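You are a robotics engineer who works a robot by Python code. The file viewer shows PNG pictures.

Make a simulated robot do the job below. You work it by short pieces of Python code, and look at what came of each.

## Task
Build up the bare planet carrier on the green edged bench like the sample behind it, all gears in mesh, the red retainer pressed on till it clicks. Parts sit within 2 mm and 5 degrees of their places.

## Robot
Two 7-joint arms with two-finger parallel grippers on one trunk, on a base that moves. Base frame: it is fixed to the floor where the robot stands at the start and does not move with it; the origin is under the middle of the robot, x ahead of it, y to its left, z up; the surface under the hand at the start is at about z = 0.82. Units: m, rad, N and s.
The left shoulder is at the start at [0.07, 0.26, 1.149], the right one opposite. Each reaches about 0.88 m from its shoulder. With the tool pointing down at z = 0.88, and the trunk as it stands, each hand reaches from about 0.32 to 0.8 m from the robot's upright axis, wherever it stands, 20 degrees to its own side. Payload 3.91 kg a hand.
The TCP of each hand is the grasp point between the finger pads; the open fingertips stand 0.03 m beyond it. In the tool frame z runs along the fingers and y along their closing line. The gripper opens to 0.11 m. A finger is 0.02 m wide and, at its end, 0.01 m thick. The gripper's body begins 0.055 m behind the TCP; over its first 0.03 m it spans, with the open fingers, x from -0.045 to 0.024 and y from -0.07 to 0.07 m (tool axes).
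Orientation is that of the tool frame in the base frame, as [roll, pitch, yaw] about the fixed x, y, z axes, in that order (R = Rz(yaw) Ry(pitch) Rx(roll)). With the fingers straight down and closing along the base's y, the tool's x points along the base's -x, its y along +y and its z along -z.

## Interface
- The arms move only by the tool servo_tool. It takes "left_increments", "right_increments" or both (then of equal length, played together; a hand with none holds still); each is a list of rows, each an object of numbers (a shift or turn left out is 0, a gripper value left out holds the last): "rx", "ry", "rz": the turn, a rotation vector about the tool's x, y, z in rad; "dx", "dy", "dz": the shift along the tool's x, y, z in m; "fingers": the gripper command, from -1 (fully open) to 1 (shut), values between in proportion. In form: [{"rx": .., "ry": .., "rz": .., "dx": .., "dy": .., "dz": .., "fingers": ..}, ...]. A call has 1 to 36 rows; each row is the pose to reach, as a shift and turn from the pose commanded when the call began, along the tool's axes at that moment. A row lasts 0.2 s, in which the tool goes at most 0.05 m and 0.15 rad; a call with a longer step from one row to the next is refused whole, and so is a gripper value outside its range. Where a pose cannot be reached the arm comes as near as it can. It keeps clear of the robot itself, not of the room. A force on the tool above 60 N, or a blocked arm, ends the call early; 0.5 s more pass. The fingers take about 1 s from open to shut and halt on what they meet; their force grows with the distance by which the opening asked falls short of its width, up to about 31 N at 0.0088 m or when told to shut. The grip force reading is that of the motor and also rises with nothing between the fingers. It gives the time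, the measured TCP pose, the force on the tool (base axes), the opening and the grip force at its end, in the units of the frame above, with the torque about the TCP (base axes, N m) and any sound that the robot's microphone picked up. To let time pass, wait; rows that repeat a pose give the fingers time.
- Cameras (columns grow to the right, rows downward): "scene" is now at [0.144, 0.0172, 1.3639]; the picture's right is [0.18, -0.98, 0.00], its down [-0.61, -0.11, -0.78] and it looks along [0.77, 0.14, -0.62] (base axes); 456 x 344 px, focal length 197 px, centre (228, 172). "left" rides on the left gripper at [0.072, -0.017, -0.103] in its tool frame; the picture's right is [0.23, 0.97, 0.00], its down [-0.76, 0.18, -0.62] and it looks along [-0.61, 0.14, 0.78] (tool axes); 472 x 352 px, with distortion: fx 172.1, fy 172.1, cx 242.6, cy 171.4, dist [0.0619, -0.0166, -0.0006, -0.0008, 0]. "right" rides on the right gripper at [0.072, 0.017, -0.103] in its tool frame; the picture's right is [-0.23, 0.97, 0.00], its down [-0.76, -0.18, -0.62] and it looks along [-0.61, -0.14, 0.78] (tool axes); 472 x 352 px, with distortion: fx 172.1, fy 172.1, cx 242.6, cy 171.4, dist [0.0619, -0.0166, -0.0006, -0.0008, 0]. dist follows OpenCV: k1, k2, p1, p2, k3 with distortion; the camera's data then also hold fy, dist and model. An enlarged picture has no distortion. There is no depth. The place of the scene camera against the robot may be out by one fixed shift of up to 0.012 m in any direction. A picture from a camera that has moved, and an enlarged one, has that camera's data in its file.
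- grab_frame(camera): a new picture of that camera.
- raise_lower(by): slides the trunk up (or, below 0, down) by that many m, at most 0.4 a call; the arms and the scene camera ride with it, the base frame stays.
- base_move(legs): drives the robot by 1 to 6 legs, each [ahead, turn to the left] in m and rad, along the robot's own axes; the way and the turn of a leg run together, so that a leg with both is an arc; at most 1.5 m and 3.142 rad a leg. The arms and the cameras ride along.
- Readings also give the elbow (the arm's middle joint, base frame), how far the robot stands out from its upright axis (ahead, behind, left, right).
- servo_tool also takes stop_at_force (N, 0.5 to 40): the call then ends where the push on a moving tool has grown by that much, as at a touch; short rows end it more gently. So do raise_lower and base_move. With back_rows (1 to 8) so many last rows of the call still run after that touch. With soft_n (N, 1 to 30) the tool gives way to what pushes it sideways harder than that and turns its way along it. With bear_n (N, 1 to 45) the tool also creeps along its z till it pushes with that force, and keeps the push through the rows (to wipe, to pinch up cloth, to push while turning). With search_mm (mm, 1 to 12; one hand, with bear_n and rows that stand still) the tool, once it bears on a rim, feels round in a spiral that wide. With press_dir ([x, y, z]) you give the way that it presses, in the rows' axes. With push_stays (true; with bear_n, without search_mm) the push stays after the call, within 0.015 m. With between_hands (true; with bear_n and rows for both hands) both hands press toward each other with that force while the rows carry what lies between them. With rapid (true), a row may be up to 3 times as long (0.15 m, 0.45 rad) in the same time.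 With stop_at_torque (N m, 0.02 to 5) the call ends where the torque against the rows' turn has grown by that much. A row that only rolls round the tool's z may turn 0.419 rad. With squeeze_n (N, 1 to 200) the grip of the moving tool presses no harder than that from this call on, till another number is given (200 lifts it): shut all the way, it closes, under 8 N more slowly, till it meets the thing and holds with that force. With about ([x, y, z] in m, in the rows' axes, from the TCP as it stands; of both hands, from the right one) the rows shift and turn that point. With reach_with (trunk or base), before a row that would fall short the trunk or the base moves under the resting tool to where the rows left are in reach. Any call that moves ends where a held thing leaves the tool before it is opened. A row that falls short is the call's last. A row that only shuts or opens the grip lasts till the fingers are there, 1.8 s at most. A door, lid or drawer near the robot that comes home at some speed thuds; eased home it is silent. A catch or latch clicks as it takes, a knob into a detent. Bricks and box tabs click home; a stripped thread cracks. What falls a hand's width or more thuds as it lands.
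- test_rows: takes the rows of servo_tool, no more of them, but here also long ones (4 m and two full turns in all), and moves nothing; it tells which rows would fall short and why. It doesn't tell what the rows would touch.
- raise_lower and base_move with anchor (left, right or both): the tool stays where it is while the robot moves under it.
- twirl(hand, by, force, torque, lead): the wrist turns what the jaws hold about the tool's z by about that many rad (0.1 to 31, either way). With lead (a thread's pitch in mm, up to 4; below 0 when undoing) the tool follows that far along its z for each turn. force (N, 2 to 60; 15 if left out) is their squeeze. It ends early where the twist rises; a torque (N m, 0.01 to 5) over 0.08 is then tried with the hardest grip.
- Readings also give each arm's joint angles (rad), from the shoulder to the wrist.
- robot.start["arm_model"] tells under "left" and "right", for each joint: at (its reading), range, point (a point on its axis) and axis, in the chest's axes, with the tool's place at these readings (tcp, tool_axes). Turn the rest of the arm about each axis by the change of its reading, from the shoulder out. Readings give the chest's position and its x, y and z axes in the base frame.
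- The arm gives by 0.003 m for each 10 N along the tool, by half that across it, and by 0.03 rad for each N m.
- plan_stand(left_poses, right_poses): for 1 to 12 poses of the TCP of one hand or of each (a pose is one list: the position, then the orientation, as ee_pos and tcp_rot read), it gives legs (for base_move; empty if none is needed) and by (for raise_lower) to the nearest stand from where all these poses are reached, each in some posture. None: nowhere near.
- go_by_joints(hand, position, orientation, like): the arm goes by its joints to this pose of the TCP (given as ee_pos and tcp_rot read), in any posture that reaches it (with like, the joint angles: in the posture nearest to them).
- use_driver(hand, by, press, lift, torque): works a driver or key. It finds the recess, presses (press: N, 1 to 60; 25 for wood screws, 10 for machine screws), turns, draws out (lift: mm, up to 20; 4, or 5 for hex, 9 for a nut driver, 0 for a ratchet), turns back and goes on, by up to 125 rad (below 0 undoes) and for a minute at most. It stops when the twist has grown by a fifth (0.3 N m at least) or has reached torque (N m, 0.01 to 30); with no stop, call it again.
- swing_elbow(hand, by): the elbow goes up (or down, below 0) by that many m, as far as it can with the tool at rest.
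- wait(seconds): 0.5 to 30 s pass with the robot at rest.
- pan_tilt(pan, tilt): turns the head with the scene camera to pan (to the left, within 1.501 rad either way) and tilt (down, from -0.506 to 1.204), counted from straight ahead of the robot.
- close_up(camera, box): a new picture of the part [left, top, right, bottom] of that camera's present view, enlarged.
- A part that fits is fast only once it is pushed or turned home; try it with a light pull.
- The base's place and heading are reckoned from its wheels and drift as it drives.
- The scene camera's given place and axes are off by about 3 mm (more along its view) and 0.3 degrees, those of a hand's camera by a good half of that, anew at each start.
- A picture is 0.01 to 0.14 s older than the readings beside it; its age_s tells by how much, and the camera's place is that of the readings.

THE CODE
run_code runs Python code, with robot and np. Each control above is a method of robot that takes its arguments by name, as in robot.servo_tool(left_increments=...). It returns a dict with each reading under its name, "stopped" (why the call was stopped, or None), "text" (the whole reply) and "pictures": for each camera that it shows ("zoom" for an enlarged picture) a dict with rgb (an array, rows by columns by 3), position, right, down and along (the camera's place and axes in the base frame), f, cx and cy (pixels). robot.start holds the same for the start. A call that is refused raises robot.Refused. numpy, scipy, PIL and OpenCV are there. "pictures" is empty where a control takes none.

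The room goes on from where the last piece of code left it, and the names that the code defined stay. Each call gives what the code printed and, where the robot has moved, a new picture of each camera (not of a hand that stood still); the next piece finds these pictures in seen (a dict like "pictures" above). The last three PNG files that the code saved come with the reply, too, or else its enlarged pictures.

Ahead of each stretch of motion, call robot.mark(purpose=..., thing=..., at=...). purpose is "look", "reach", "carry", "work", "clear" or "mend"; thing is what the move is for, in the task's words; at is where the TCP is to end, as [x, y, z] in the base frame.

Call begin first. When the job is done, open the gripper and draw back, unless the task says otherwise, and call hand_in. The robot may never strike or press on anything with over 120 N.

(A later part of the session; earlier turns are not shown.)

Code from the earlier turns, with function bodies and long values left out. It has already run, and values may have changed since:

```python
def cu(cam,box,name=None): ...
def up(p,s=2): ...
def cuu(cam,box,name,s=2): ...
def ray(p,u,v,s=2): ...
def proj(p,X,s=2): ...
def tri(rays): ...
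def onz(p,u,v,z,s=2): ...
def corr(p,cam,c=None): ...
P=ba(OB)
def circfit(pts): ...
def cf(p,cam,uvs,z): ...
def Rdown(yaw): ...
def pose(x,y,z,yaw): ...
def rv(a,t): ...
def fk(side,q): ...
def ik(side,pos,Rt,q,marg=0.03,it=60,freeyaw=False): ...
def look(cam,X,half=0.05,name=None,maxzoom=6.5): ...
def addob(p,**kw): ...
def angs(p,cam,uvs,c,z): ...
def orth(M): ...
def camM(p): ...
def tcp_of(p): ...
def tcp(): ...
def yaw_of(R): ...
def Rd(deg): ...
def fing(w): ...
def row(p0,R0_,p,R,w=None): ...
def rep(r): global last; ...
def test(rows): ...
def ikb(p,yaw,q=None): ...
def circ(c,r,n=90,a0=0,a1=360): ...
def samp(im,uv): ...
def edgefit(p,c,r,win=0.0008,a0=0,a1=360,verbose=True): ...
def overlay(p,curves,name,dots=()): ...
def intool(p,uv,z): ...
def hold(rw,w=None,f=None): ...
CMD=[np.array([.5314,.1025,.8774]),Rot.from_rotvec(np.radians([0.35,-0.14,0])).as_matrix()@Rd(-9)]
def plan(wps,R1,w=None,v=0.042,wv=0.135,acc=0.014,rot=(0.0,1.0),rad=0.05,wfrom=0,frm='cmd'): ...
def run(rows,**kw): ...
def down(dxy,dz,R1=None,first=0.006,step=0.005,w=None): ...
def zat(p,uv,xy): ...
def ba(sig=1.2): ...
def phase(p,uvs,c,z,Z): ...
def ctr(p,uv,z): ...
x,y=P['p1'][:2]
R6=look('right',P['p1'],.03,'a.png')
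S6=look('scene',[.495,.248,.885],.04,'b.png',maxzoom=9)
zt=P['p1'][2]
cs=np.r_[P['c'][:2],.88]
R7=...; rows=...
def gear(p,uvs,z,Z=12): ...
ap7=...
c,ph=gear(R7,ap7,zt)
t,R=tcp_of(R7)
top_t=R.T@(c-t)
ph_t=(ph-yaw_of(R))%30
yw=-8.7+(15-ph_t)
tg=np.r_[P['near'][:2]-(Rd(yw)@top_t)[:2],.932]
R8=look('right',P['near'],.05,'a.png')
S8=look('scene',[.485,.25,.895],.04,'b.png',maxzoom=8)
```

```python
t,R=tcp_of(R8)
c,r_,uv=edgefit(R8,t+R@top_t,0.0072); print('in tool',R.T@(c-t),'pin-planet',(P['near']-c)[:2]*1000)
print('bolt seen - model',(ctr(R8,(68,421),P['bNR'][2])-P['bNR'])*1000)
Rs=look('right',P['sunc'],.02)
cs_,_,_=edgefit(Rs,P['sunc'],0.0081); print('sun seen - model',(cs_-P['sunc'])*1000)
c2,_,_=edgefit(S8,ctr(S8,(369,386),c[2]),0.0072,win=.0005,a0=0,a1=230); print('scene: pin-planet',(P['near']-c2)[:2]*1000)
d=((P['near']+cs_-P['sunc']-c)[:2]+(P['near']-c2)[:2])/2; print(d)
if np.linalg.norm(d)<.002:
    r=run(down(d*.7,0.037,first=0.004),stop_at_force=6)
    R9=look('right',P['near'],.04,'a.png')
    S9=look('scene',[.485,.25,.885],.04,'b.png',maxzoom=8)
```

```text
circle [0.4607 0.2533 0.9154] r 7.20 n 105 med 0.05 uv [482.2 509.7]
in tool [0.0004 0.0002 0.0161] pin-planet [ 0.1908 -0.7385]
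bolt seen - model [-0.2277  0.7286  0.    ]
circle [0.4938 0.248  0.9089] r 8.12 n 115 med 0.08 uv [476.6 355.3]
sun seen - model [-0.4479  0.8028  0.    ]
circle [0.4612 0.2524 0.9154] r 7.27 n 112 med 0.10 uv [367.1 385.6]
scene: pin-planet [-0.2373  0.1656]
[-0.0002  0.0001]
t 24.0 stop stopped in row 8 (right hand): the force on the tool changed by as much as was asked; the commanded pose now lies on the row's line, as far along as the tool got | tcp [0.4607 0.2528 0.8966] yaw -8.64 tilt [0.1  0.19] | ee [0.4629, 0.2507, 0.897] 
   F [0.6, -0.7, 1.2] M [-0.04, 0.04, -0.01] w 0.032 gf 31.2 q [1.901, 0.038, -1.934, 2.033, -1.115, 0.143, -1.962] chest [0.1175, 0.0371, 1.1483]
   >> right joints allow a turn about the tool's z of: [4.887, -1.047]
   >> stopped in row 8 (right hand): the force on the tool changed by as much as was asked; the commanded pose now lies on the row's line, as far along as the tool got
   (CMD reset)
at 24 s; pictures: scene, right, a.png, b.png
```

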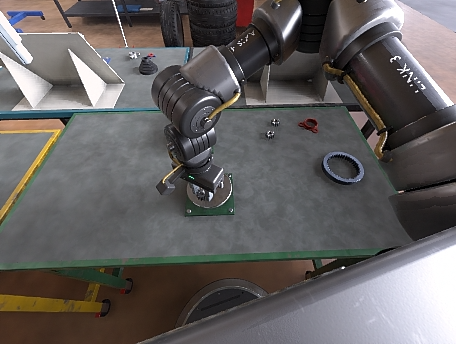

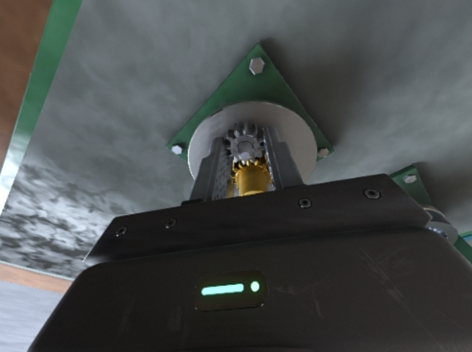

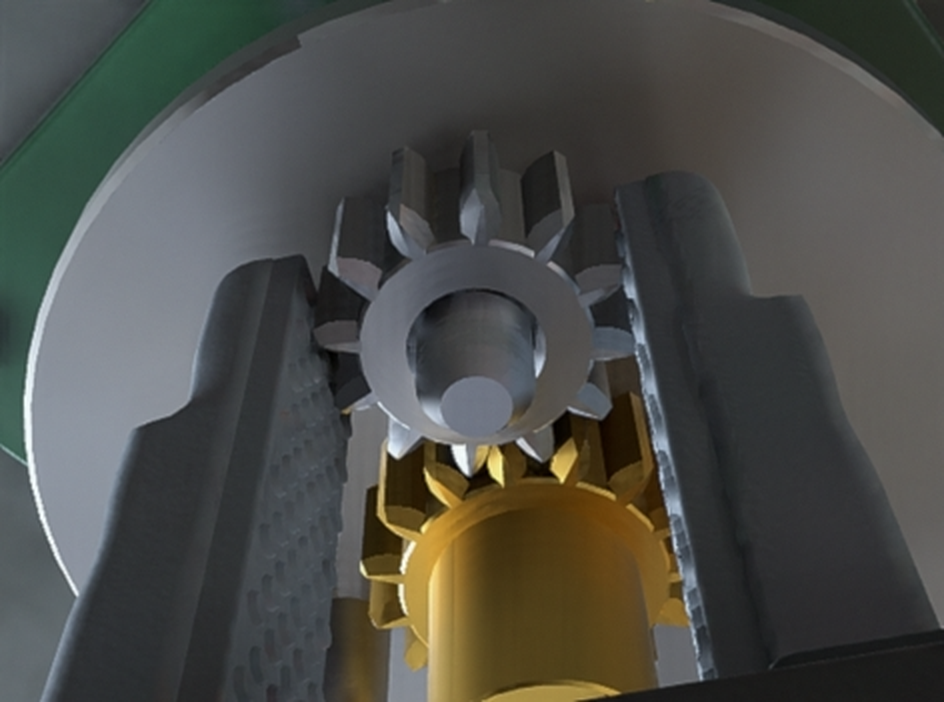

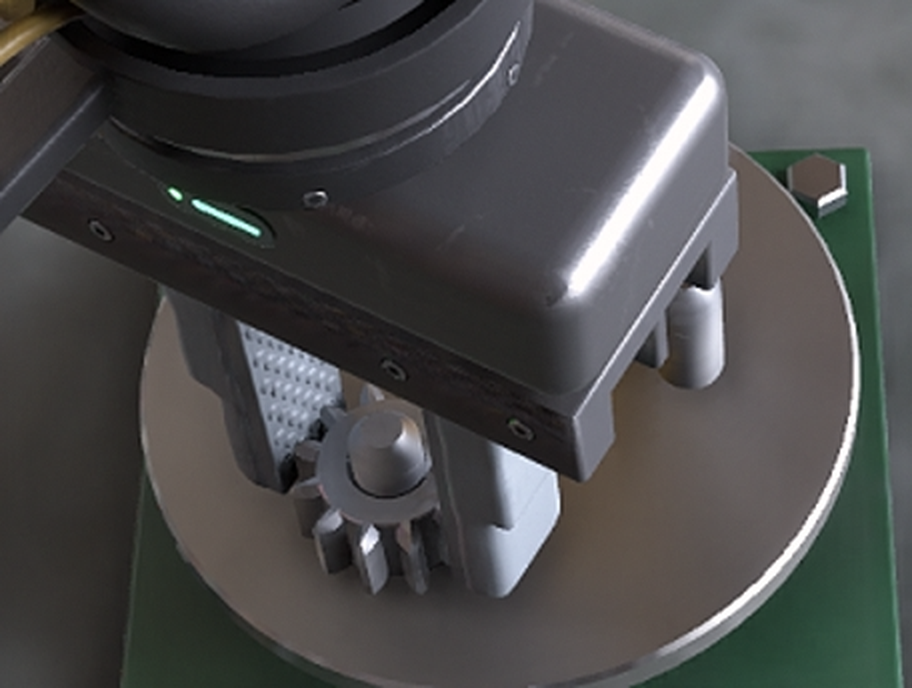

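```python
robot.mark(purpose='clear',thing='first planet gear',at=list(CMD[0]))
r=run([{'fingers':fing(0.05)}])
x,y=P['p2'][:2]
robot.mark(purpose='reach',thing='second planet gear',at=[x,y,.856])
rows=plan([np.r_[CMD[0][:2],.985],[x,y,.95],[x,y,.882]],-58.6,rot=(.15,.95),rad=.04)
tr=robot.test_rows(right_increments=rows)['text']; print(tr)
if 'every row' in tr:
    r=run(rows)
    R10=look('right',P['p2'],.03,'a.png')
    S10=look('scene',[.49,.248,.88],.04,'b.png',maxzoom=8)
```

```text
t 24.9 stop None | tcp [0.4608 0.2531 0.8964] yaw -8.63 tilt [0.09 0.19] | ee [0.463, 0.2509, 0.8968] 
   F [0.6, 0.3, 0.6] M [-0.01, 0.0, 0.02] w 0.0503 gf 0.0 q [1.901, 0.038, -1.936, 2.032, -1.115, 0.143, -1.962] chest [0.1176, 0.0372, 1.1483]
   >> right_mean force: [0.0, 0.15, 0.25]
   >> right joints allow a turn about the tool's z of: [4.887, -1.047]
   err mm [ 0.1  0.3 -0.2]
every row is in reach
t 28.4 stop None | tcp [0.798  0.1277 0.8815] yaw -58.72 tilt [-0.23 -0.24] | ee [0.7977, 0.129, 0.8818] 
   F [0.1, 0.6, -0.2] M [0.01, -0.03, 0.04] w 0.0503 gf 0.0 q [1.852, 0.536, -2.183, 1.382, -1.157, 0.325, -2.215] chest [0.1181, 0.0377, 1.1491]
   >> right joints allow a turn about the tool's z of: [5.236, -0.873]
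   err mm [ 1.2 -2.9 -0.5]
at 28 s; pictures: scene, right, a.png, b.png
```

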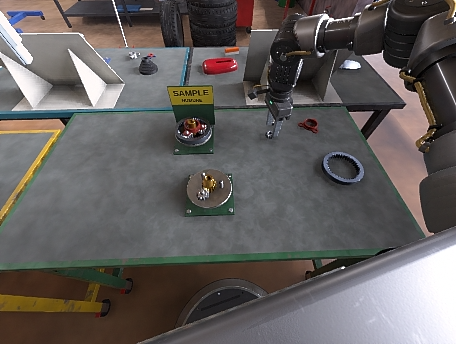

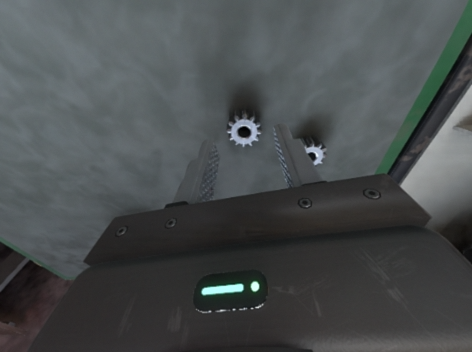

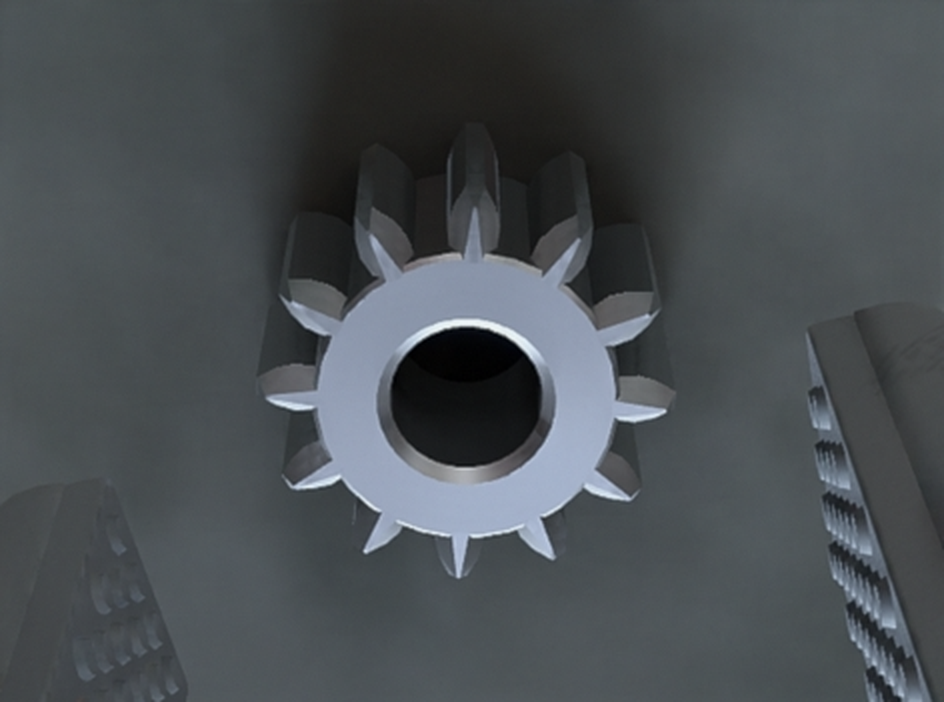

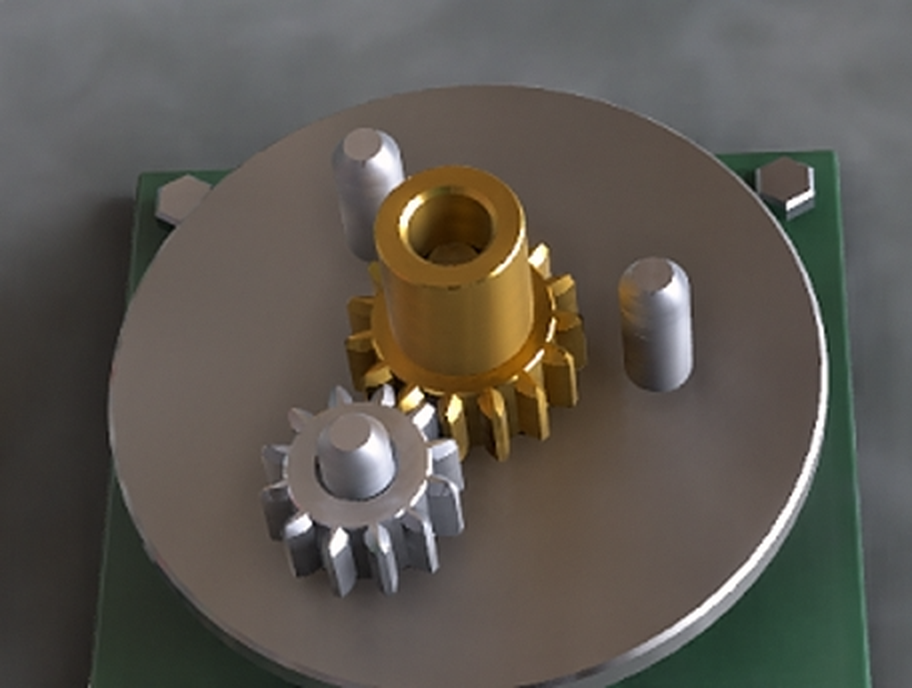

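```python
zt=P['p2'][2]
c,ph=gear(R10,[(476,207),(580,239),(647,315),(661,409),(626,498),(553,557),(458,575),(365,552),(295,486),(268,398),(295,301),(370,232)],zt)
err=tcp()[0]-CMD[0]; g=c-0.6*err; yw=(ph+15+15)%30-15-60; print(g,yw)
assert np.linalg.norm((g-CMD[0])[:2])<.004 and abs(yw+58.6)<5
rows=plan([[g[0],g[1],.856]],yw,w=0.044); rows.append(hold(rows[-1],f=1))
r=run(rows)
t,R=tcp()
R11=look('right',t+R@top_t,.03,'a.png')
c,r_,uv=edgefit(R11,np.r_[t[:2],zt],0.0072,win=.001); c,r_,uv=edgefit(R11,c,0.0072,win=.0005); print(R.T@(c-t))
overlay(R11,[circ(c,r_)],'a.png',dots=[circ(c,.0161,12,yaw_of(R)+15,yaw_of(R)+375)])
```

```text
gear [0.7966 0.1293 0.8389] r 15.90 phase -14.11 res 0.27
[0.7959 0.1311 0.8392] -59.11454662318418
t 29.9 stop None | tcp [0.7973 0.1306 0.8541] yaw -59.21 tilt [-0.2 -0.2] | ee [0.7979, 0.1305, 0.8563] 
   F [0.3, -0.5, 1.1] M [-0.01, -0.02, 0.04] w 0.0322 gf 31.1 q [1.799, 0.527, -2.183, 1.363, -1.124, 0.295, -2.204] chest [0.118, 0.0375, 1.1491]
   >> right joints allow a turn about the tool's z of: [5.236, -0.873]
   err mm [ 1.5 -0.4 -1.9]
circle [0.7973 0.1311 0.8389] r 6.88 n 117 med 0.09 uv [473.6 407.3]
circle [0.7972 0.1313 0.8389] r 7.08 n 90 med 0.03 uv [473.7 404.1]
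[0.0007 0.0003 0.0152]
at 30 s; pictures: scene, right, a.png
```

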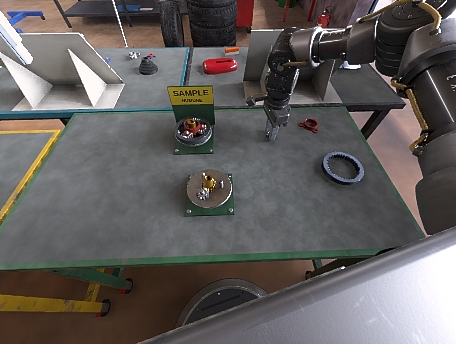

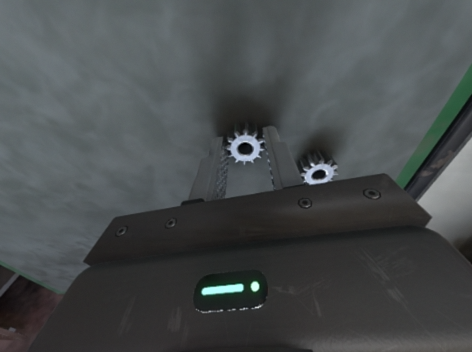

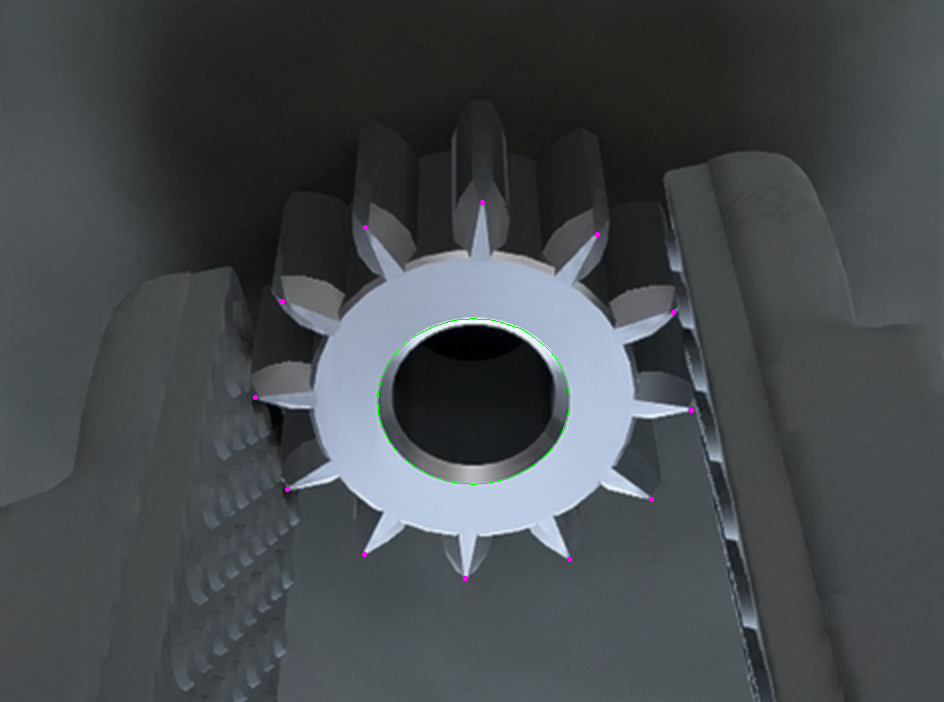

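```python
top_t=np.array([0.0003,0.0002,0.0158])
yw=-68.5
tg=np.r_[P['right'][:2]-(Rd(yw)@top_t)[:2],.932]
robot.mark(purpose='carry',thing='second planet gear',at=[tg[0],tg[1],.896])
r=run(plan([np.r_[CMD[0][:2],.925],np.r_[tg[:2],.968],tg],yw,rot=(.08,.9)))
def check(pin):
    global Rh,Sh
    Rh=look('right',P[pin],.05); t,R=tcp_of(Rh)
    c,r_,uv=edgefit(Rh,t+R@top_t,0.0072,win=.0005); print('in tool',R.T@(c-t),'pin-planet',(P[pin]-c)[:2]*1000)
    Rs=look('right',P['sunc'],.02)
    cs_,_,_=edgefit(Rs,P['sunc'],0.0081,win=.001);cs_,rs,_=edgefit(Rs,cs_,0.0081,win=.0005); print('sun seen - model',(cs_-P['sunc'])*1000)
    overlay(Rh,[circ(c,r_),circ(cs_,rs),circ(np.r_[(P[pin]+cs_-P['sunc'])[:2],.8645],.006)],'a.png')
    Sh=look('scene',P[pin],.04,maxzoom=8); overlay(Sh,[circ(c,r_),circ(c-[0,0,.016],.017)],'b.png')
    d=(P[pin]+cs_-P['sunc']-c)[:2]; print('d',d*1000); return d
d=check('right')
```

```text
t 33.0 stop None | tcp [0.5069 0.2151 0.9314] yaw -68.75 tilt [-0.34 -0.06] | ee [0.5072, 0.2145, 0.9323] 
   F [0.0, -0.2, -0.9] M [0.02, -0.04, 0.01] w 0.0322 gf 30.9 q [1.946, 0.218, -1.885, 2.107, -1.183, 0.206, -1.011] chest [0.1177, 0.0376, 1.1486]
   >> right joints allow a turn about the tool's z of: [4.014, -1.92]
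   err mm [ 0.3 -0.6 -0.6]
circle [0.5069 0.2155 0.9156] r 7.14 n 97 med 0.05 uv [472.5 520.3]
in tool [0.0004 0.0002 0.0158] pin-planet [-0.183   0.5389]
circle [0.4943 0.2467 0.9089] r 7.77 n 109 med 0.10 uv [467.  400.7]
circle [0.4943 0.2467 0.9089] r 7.78 n 104 med 0.10 uv [467.5 401.1]
sun seen - model [ 0.0615 -0.5524  0.    ]
d [-0.1215 -0.0135]
at 33 s; pictures: scene, right, a.png, b.png
```

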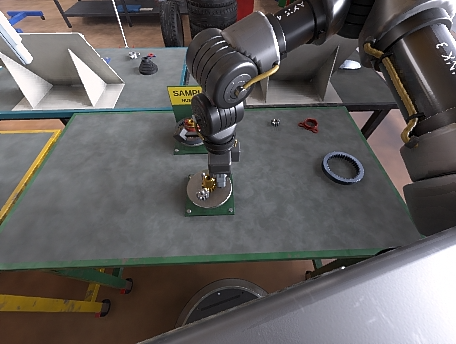

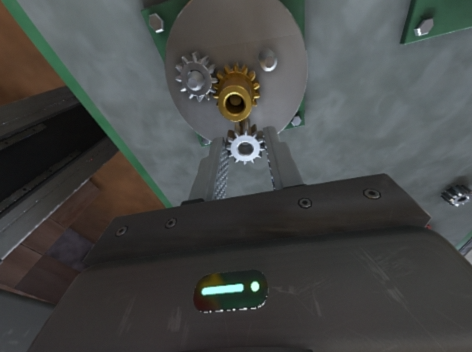

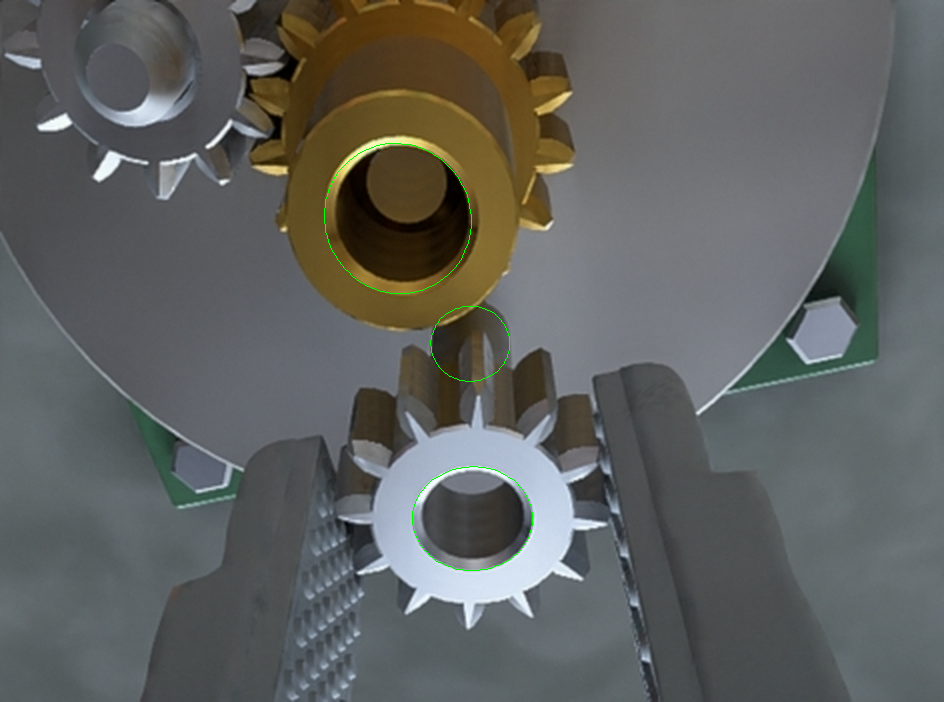

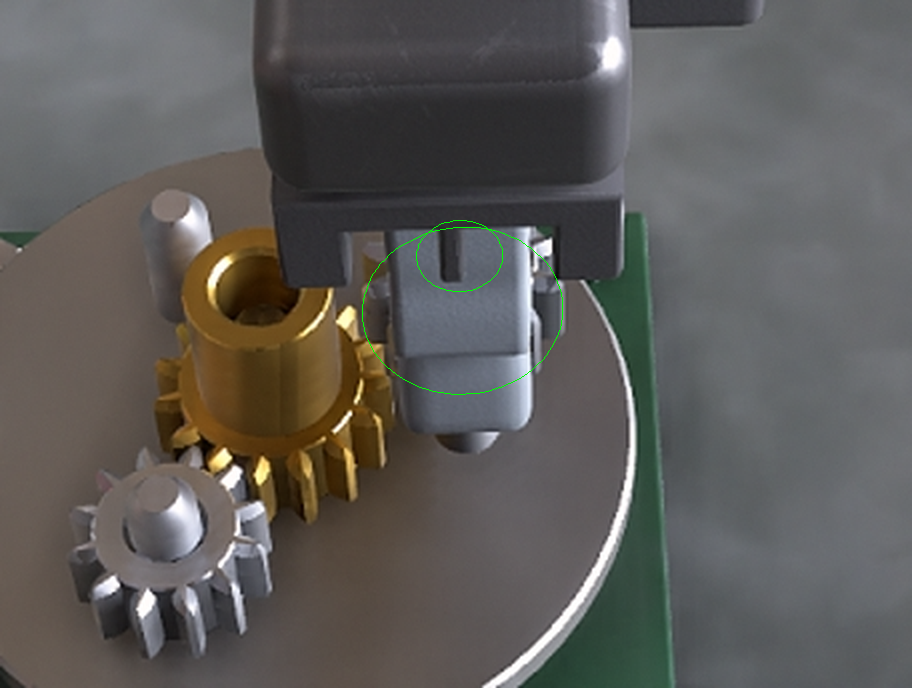

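```python
r=run(down([0,0.0002],0.037,first=0.004),stop_at_force=6)
R12=look('right',[.502,.23,.88],.045,'a.png')
S12=look('scene',[.50,.235,.88],.04,'b.png',maxzoom=8)
```

```text
t 35.4 stop stopped in row 8 (right hand): the force on the tool changed by as much as was asked; the commanded pose now lies on the row's line, as far along as the tool got | tcp [0.5057 0.2155 0.897 ] yaw -68.78 tilt [-0.19 -0.1 ] | ee [0.5076, 0.2148, 0.8972] 
   F [-1.0, -0.7, 0.5] M [-0.02, 0.02, -0.01] w 0.0322 gf 31.1 q [1.885, 0.199, -1.939, 2.089, -1.154, 0.127, -1.021] chest [0.117, 0.0383, 1.1482]
   >> right joints allow a turn about the tool's z of: [4.014, -1.92]
   >> stopped in row 8 (right hand): the force on the tool changed by as much as was asked; the commanded pose now lies on the row's line, as far along as the tool got
   (CMD reset)
at 35 s; pictures: scene, right, a.png, b.png
```

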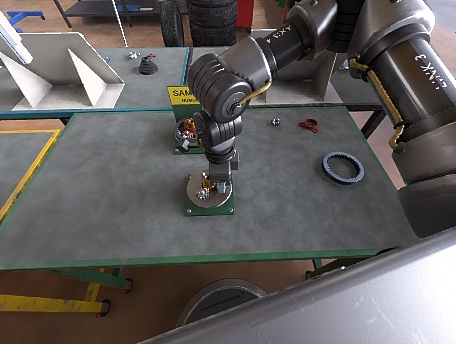

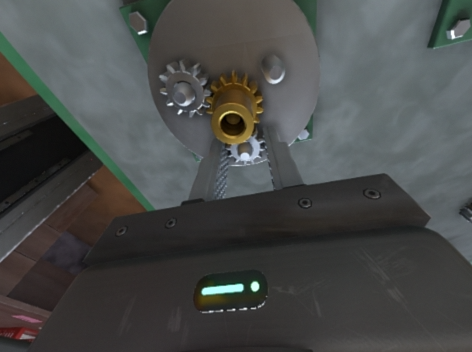

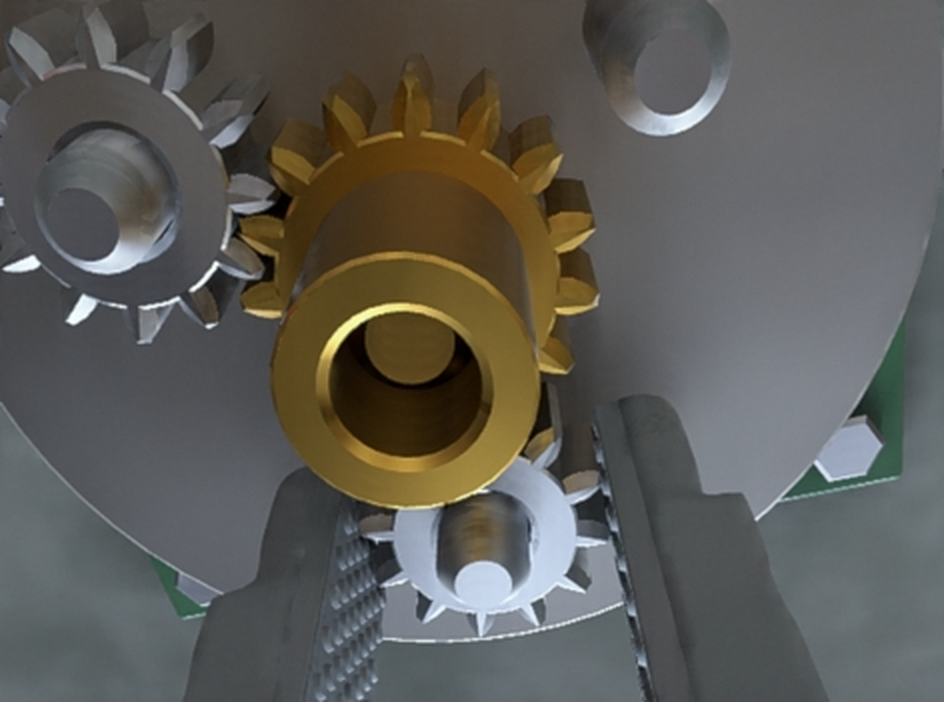

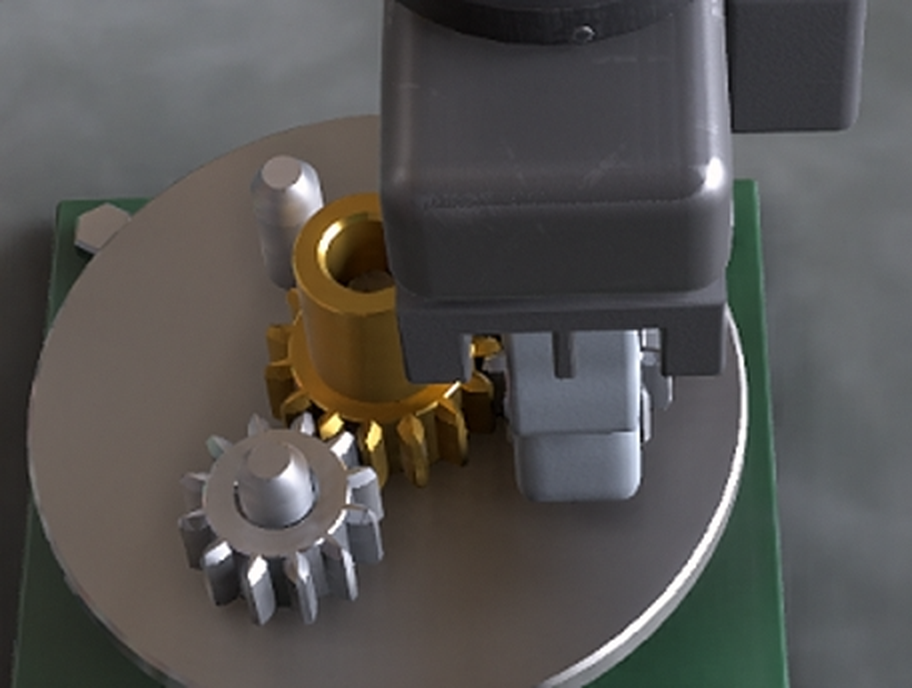

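```python
robot.mark(purpose='clear',thing='second planet gear',at=list(CMD[0]))
r=run([{'fingers':fing(0.048)}])
x,y=P['p3'][:2]
robot.mark(purpose='reach',thing='third planet gear',at=[x,y,.856])
rows=plan([np.r_[CMD[0][:2],.97],[x,y,.945],[x,y,.882]],-83.5,rot=(.15,.95),rad=.04)
tr=robot.test_rows(right_increments=rows)['text']; print(tr)
if 'every row' in tr:
    r=run(rows)
    R13=look('right',P['p3'],.03,'a.png')
    R13r=look('right',[.905,-.006,.83],.055,'b.png')
    S13=look('scene',[.49,.248,.88],.04,'c.png',maxzoom=8)
```

```text
t 35.9 stop None | tcp [0.5059 0.2157 0.8968] yaw -68.78 tilt [-0.18 -0.11] | ee [0.5079, 0.2151, 0.897] 
   F [0.7, 0.4, 0.0] M [0.01, 0.02, 0.0] w 0.0484 gf 0.0 q [1.885, 0.199, -1.939, 2.089, -1.154, 0.127, -1.021] chest [0.1172, 0.0384, 1.1482]
   >> right_mean force: [-0.19, -0.03, 0.24]
   >> right joints allow a turn about the tool's z of: [4.014, -1.92]
   err mm [ 0.2  0.2 -0.2]
every row is in reach
t 39.4 stop None | tcp [0.8752 0.1241 0.8821] yaw -83.19 tilt [-0.16 -0.18] | ee [0.8749, 0.1233, 0.8829] 
   F [0.4, -0.1, 0.3] M [0.01, 0.0, -0.01] w 0.0484 gf 0.1 q [1.791, 0.412, -2.313, 0.92, -1.148, 0.548, -2.073] chest [0.1176, 0.0367, 1.1471]
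   >> right joints allow a turn about the tool's z of: [5.236, -1.047]
   err mm [ 4.1 -0.7  0.1]
at 39 s; pictures: scene, right, a.png, b.png, c.png
```

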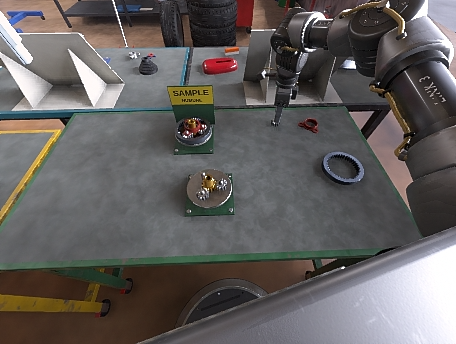

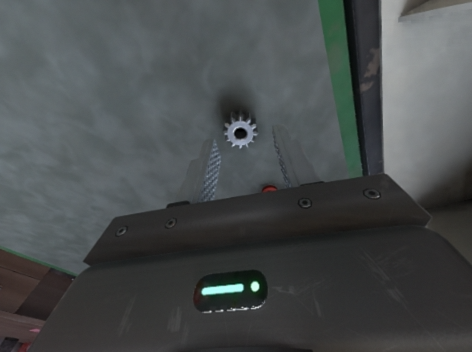

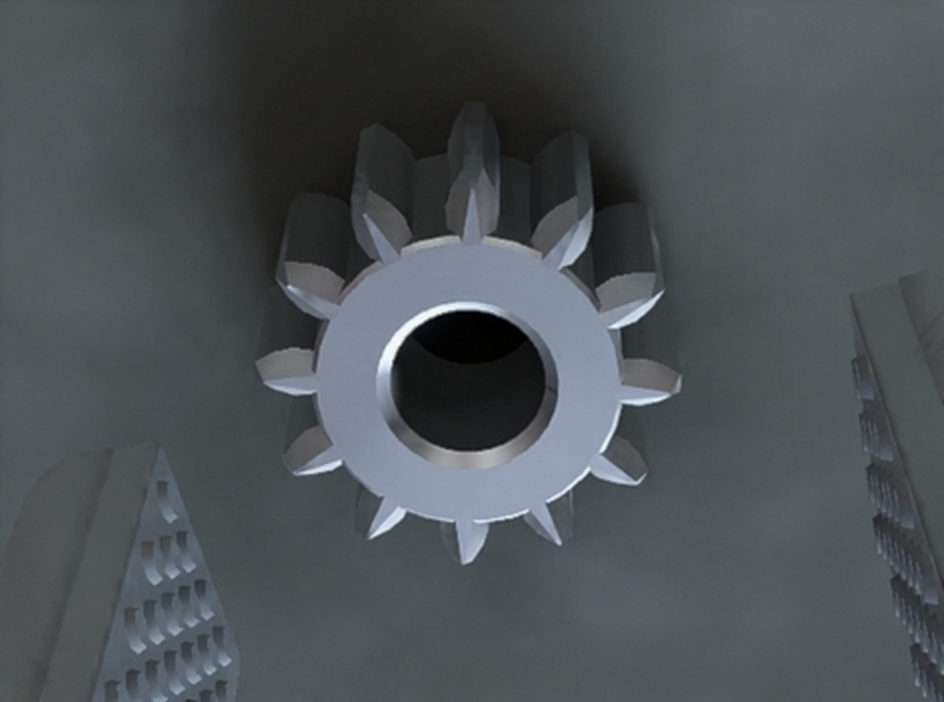

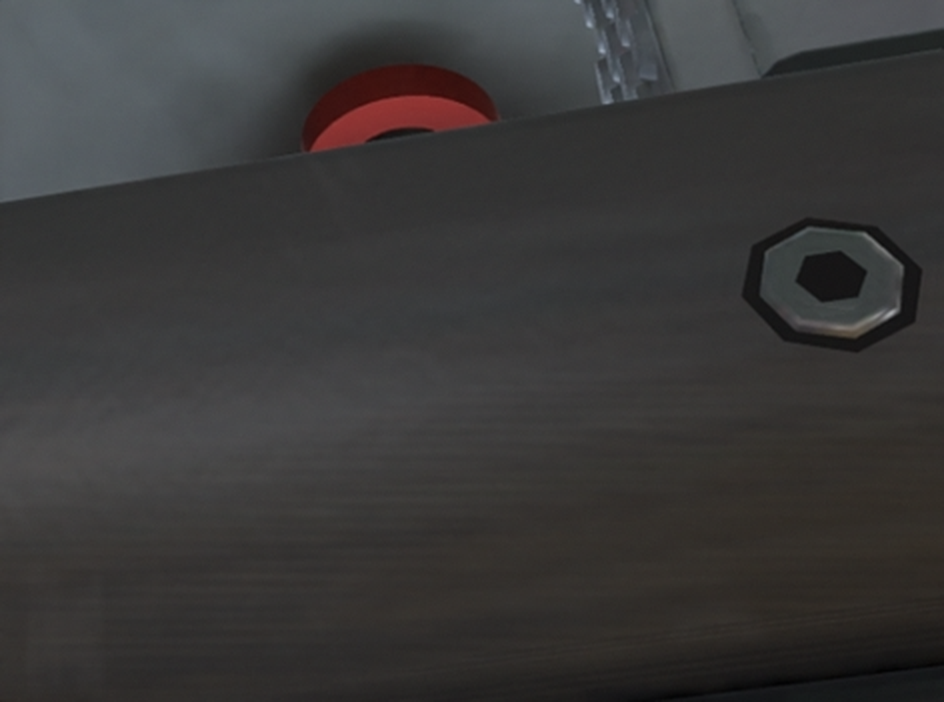

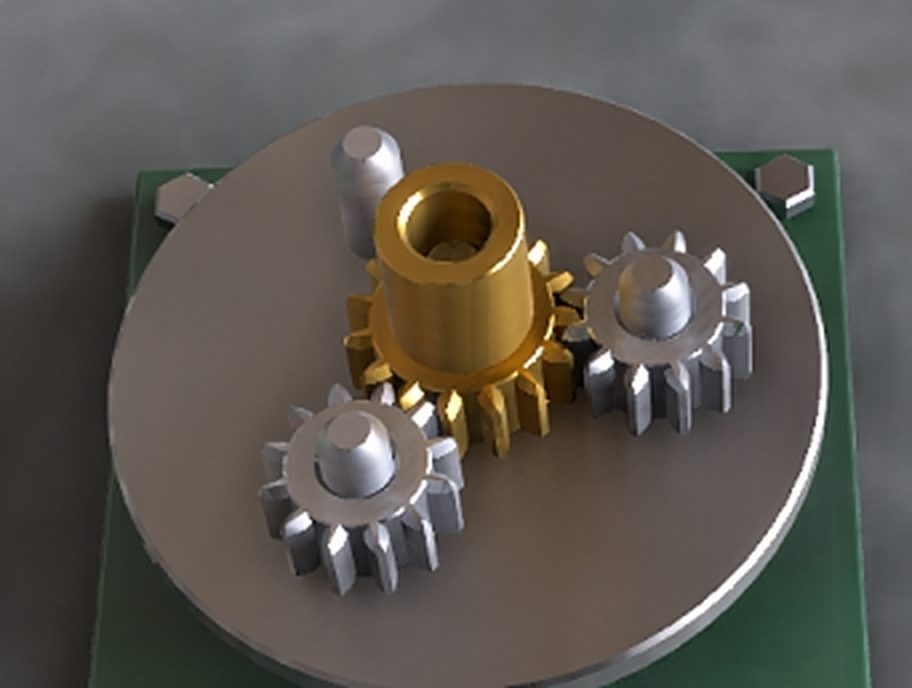

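```python
zt=P['p3'][2]
c,ph=gear(R13,[(473,188),(580,219),(651,297),(670,393),(636,483),(561,544),(466,563),(370,539),(298,473),(267,382),(290,285),(364,214)],zt)
err=tcp()[0]-CMD[0]; g=c-0.65*err; yw=(ph+15+15)%30-15-90; print(g,yw)
assert np.linalg.norm((g-CMD[0])[:2])<.005 and abs(yw+83.5)<5
rows=plan([[g[0],g[1],.856]],yw); rows.append(hold(rows[-1],f=1))
r=run(rows)
t,R=tcp()
R11=look('right',t+R@top_t,.03,'a.png')
c,r_,uv=edgefit(R11,np.r_[t[:2],zt],0.0072,win=.001); c,r_,uv=edgefit(R11,c,0.0072,win=.0005); print(R.T@(c-t))
overlay(R11,[circ(c,r_)],'a.png',dots=[circ(c,.0161,12,yaw_of(R)+15,yaw_of(R)+375)])
```

```text
gear [0.871  0.1245 0.8386] r 16.02 phase -8.05 res 0.15
[0.8684 0.125  0.8385] -83.04543355674275
t 41.1 stop None | tcp [0.8721 0.1245 0.8554] yaw -82.84 tilt [-0.12 -0.17] | ee [0.8723, 0.125, 0.855] 
   F [0.7, -0.8, 0.9] M [-0.02, 0.02, 0.04] w 0.0322 gf 30.8 q [1.726, 0.419, -2.246, 0.899, -1.161, 0.485, -2.103] chest [0.1176, 0.0367, 1.1466]
   >> right joints allow a turn about the tool's z of: [5.236, -1.047]
   err mm [ 3.8 -0.5 -0.6]
circle [0.8723 0.1244 0.8386] r 6.93 n 115 med 0.10 uv [468.7 385.5]
circle [0.8723 0.1247 0.8386] r 7.18 n 102 med 0.03 uv [467.5 381.9]
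[0.0003 0.0002 0.0168]
at 41 s; pictures: scene, right, a.png
```

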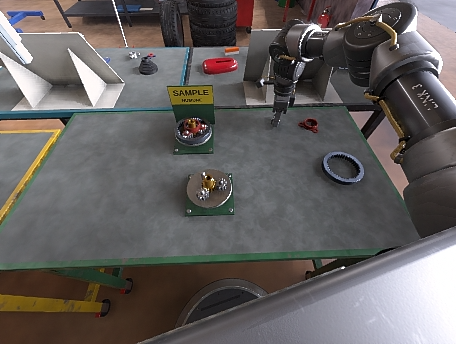

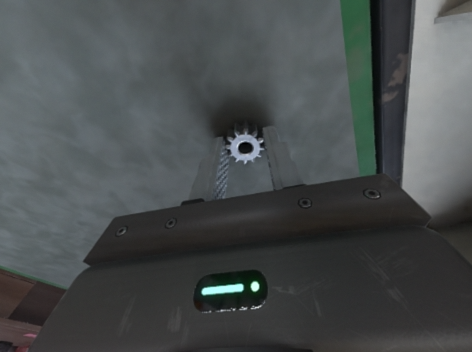

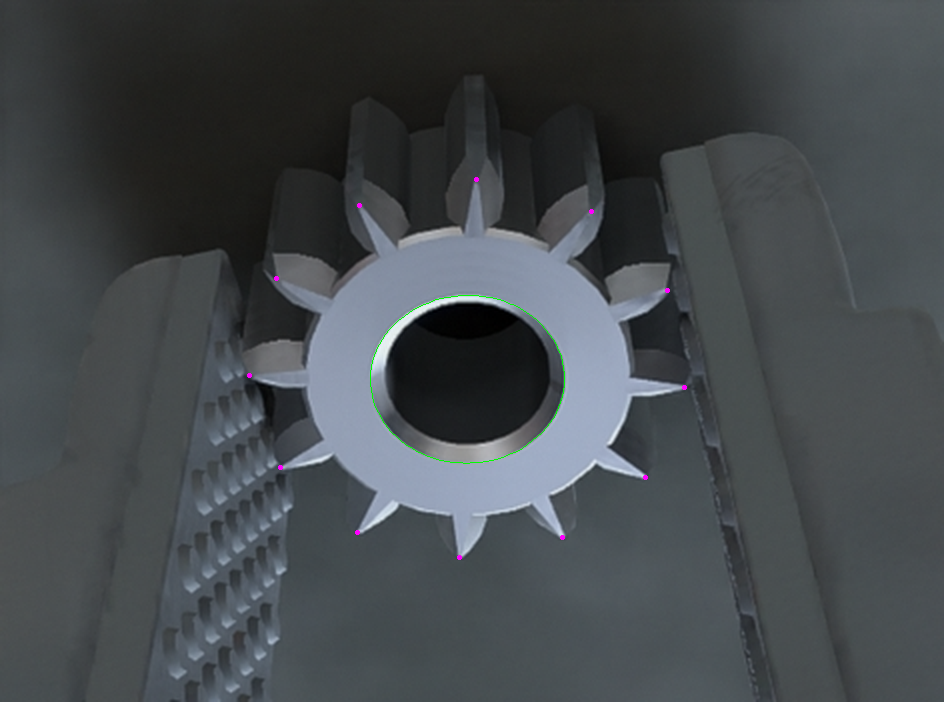

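```python
top_t=np.array([0.0003,0.0002,0.0168])
yw=-128.5
tg=np.r_[P['far'][:2]-(Rd(yw)@top_t)[:2]+[-.0005,0],.933]
robot.mark(purpose='carry',thing='third planet gear',at=[tg[0],tg[1],.897])
rows=plan([np.r_[CMD[0][:2],.925],np.r_[tg[:2],.97],tg],yw,rot=(.08,.9))
tr=robot.test_rows(right_increments=rows)['text']; print(tr)
if 'every row' in tr:
    r=run(rows); d=check('far')
```

```text
every row is in reach
t 44.4 stop None | tcp [0.5173 0.2714 0.9322] yaw -128.21 tilt [ 0.16 -0.3 ] | ee [0.5172, 0.2729, 0.9339] 
   F [-0.2, 0.5, -1.4] M [0.0, -0.01, 0.02] w 0.0322 gf 31.1 q [1.934, 0.105, -1.897, 1.862, -1.201, 0.267, -0.093] chest [0.1167, 0.0381, 1.1483]
   >> right joints allow a turn about the tool's z of: [3.142, -2.967]
   err mm [ 2.6 -2.3 -0.8]
circle [0.5177 0.2714 0.9154] r 7.19 n 101 med 0.04 uv [496.  510.3]
in tool [0.0003 0.0002 0.0168] pin-planet [-2.209   2.4541]
circle [0.4955 0.2464 0.9089] r 7.86 n 74 med 0.12 uv [494.4 366.2]
circle [0.4955 0.2457 0.9089] r 7.91 n 86 med 0.07 uv [501.1 370.9]
sun seen - model [ 1.231  -1.5344  0.    ]
d [-0.978   0.9197]
at 44 s; pictures: scene, right, a.png, b.png
```

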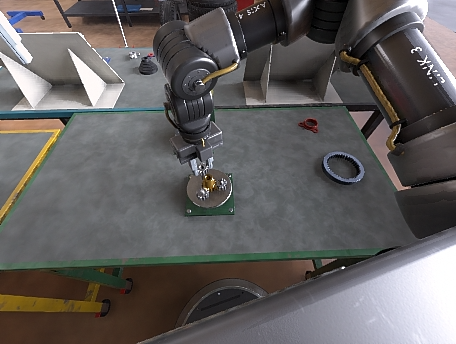

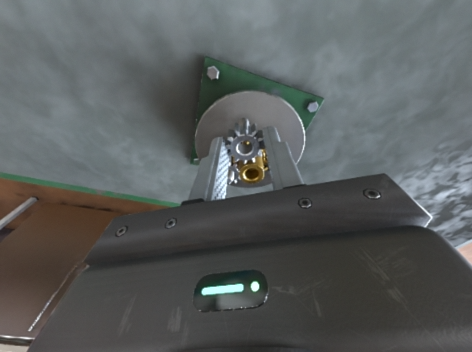

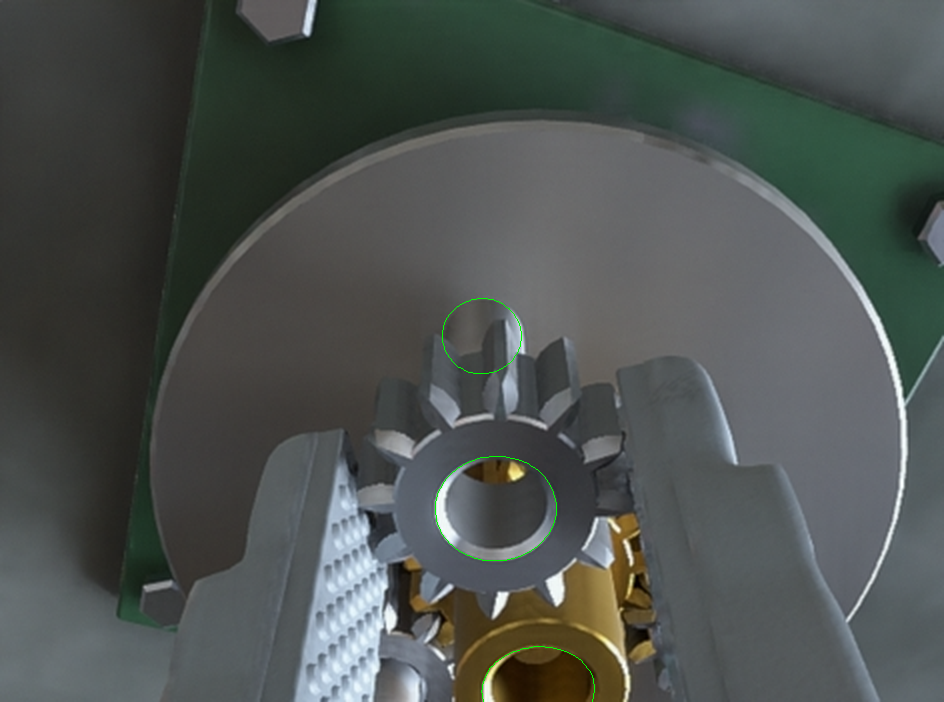

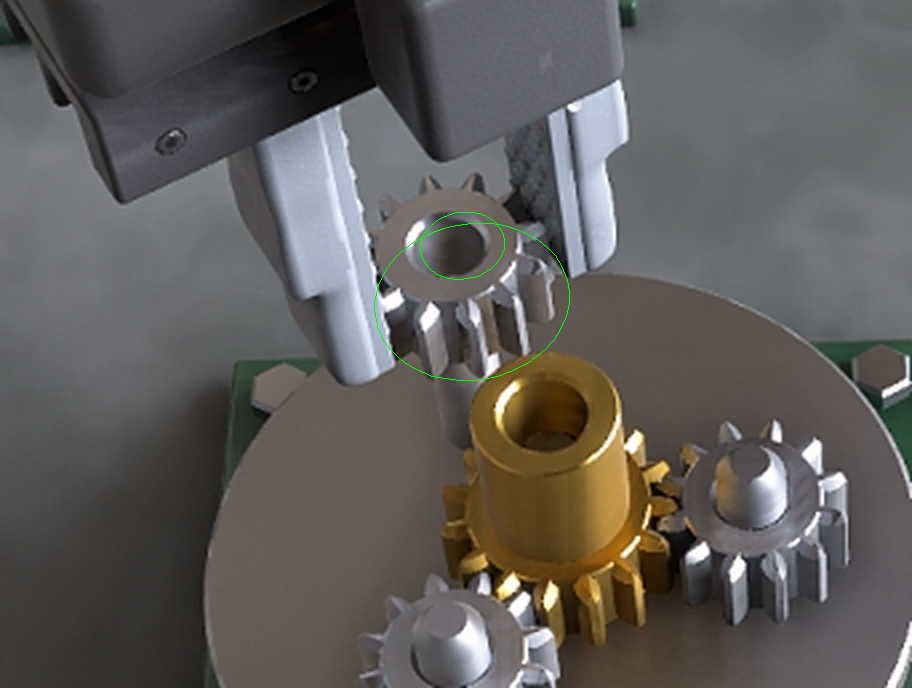

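```python
r=run(down([-.0007,0.0004],0.037,first=0.004),stop_at_force=6)
R14=look('right',[.51,.268,.88],.04,'a.png')
S14=look('scene',[.50,.25,.88],.04,'b.png',maxzoom=8)
S14r=look('scene',[.722,-.125,.835],.066,'c.png',maxzoom=9)
```

```text
t 46.8 stop stopped in row 8 (right hand): the force on the tool changed by as much as was asked; the commanded pose now lies on the row's line, as far along as the tool got | tcp [0.5155 0.2737 0.8974] yaw -128.22 tilt [ 0.06 -0.32] | ee [0.5151, 0.272, 0.8988] 
   F [-0.7, -0.3, 0.3] M [-0.01, 0.02, -0.03] w 0.0322 gf 31.4 q [1.864, 0.093, -1.93, 1.85, -1.18, 0.194, -0.096] chest [0.1169, 0.0378, 1.1482]
   >> right joints allow a turn about the tool's z of: [3.142, -2.967]
   >> stopped in row 8 (right hand): the force on the tool changed by as much as was asked; the commanded pose now lies on the row's line, as far along as the tool got
   (CMD reset)
at 47 s; pictures: scene, right, a.png, b.png, c.png
```

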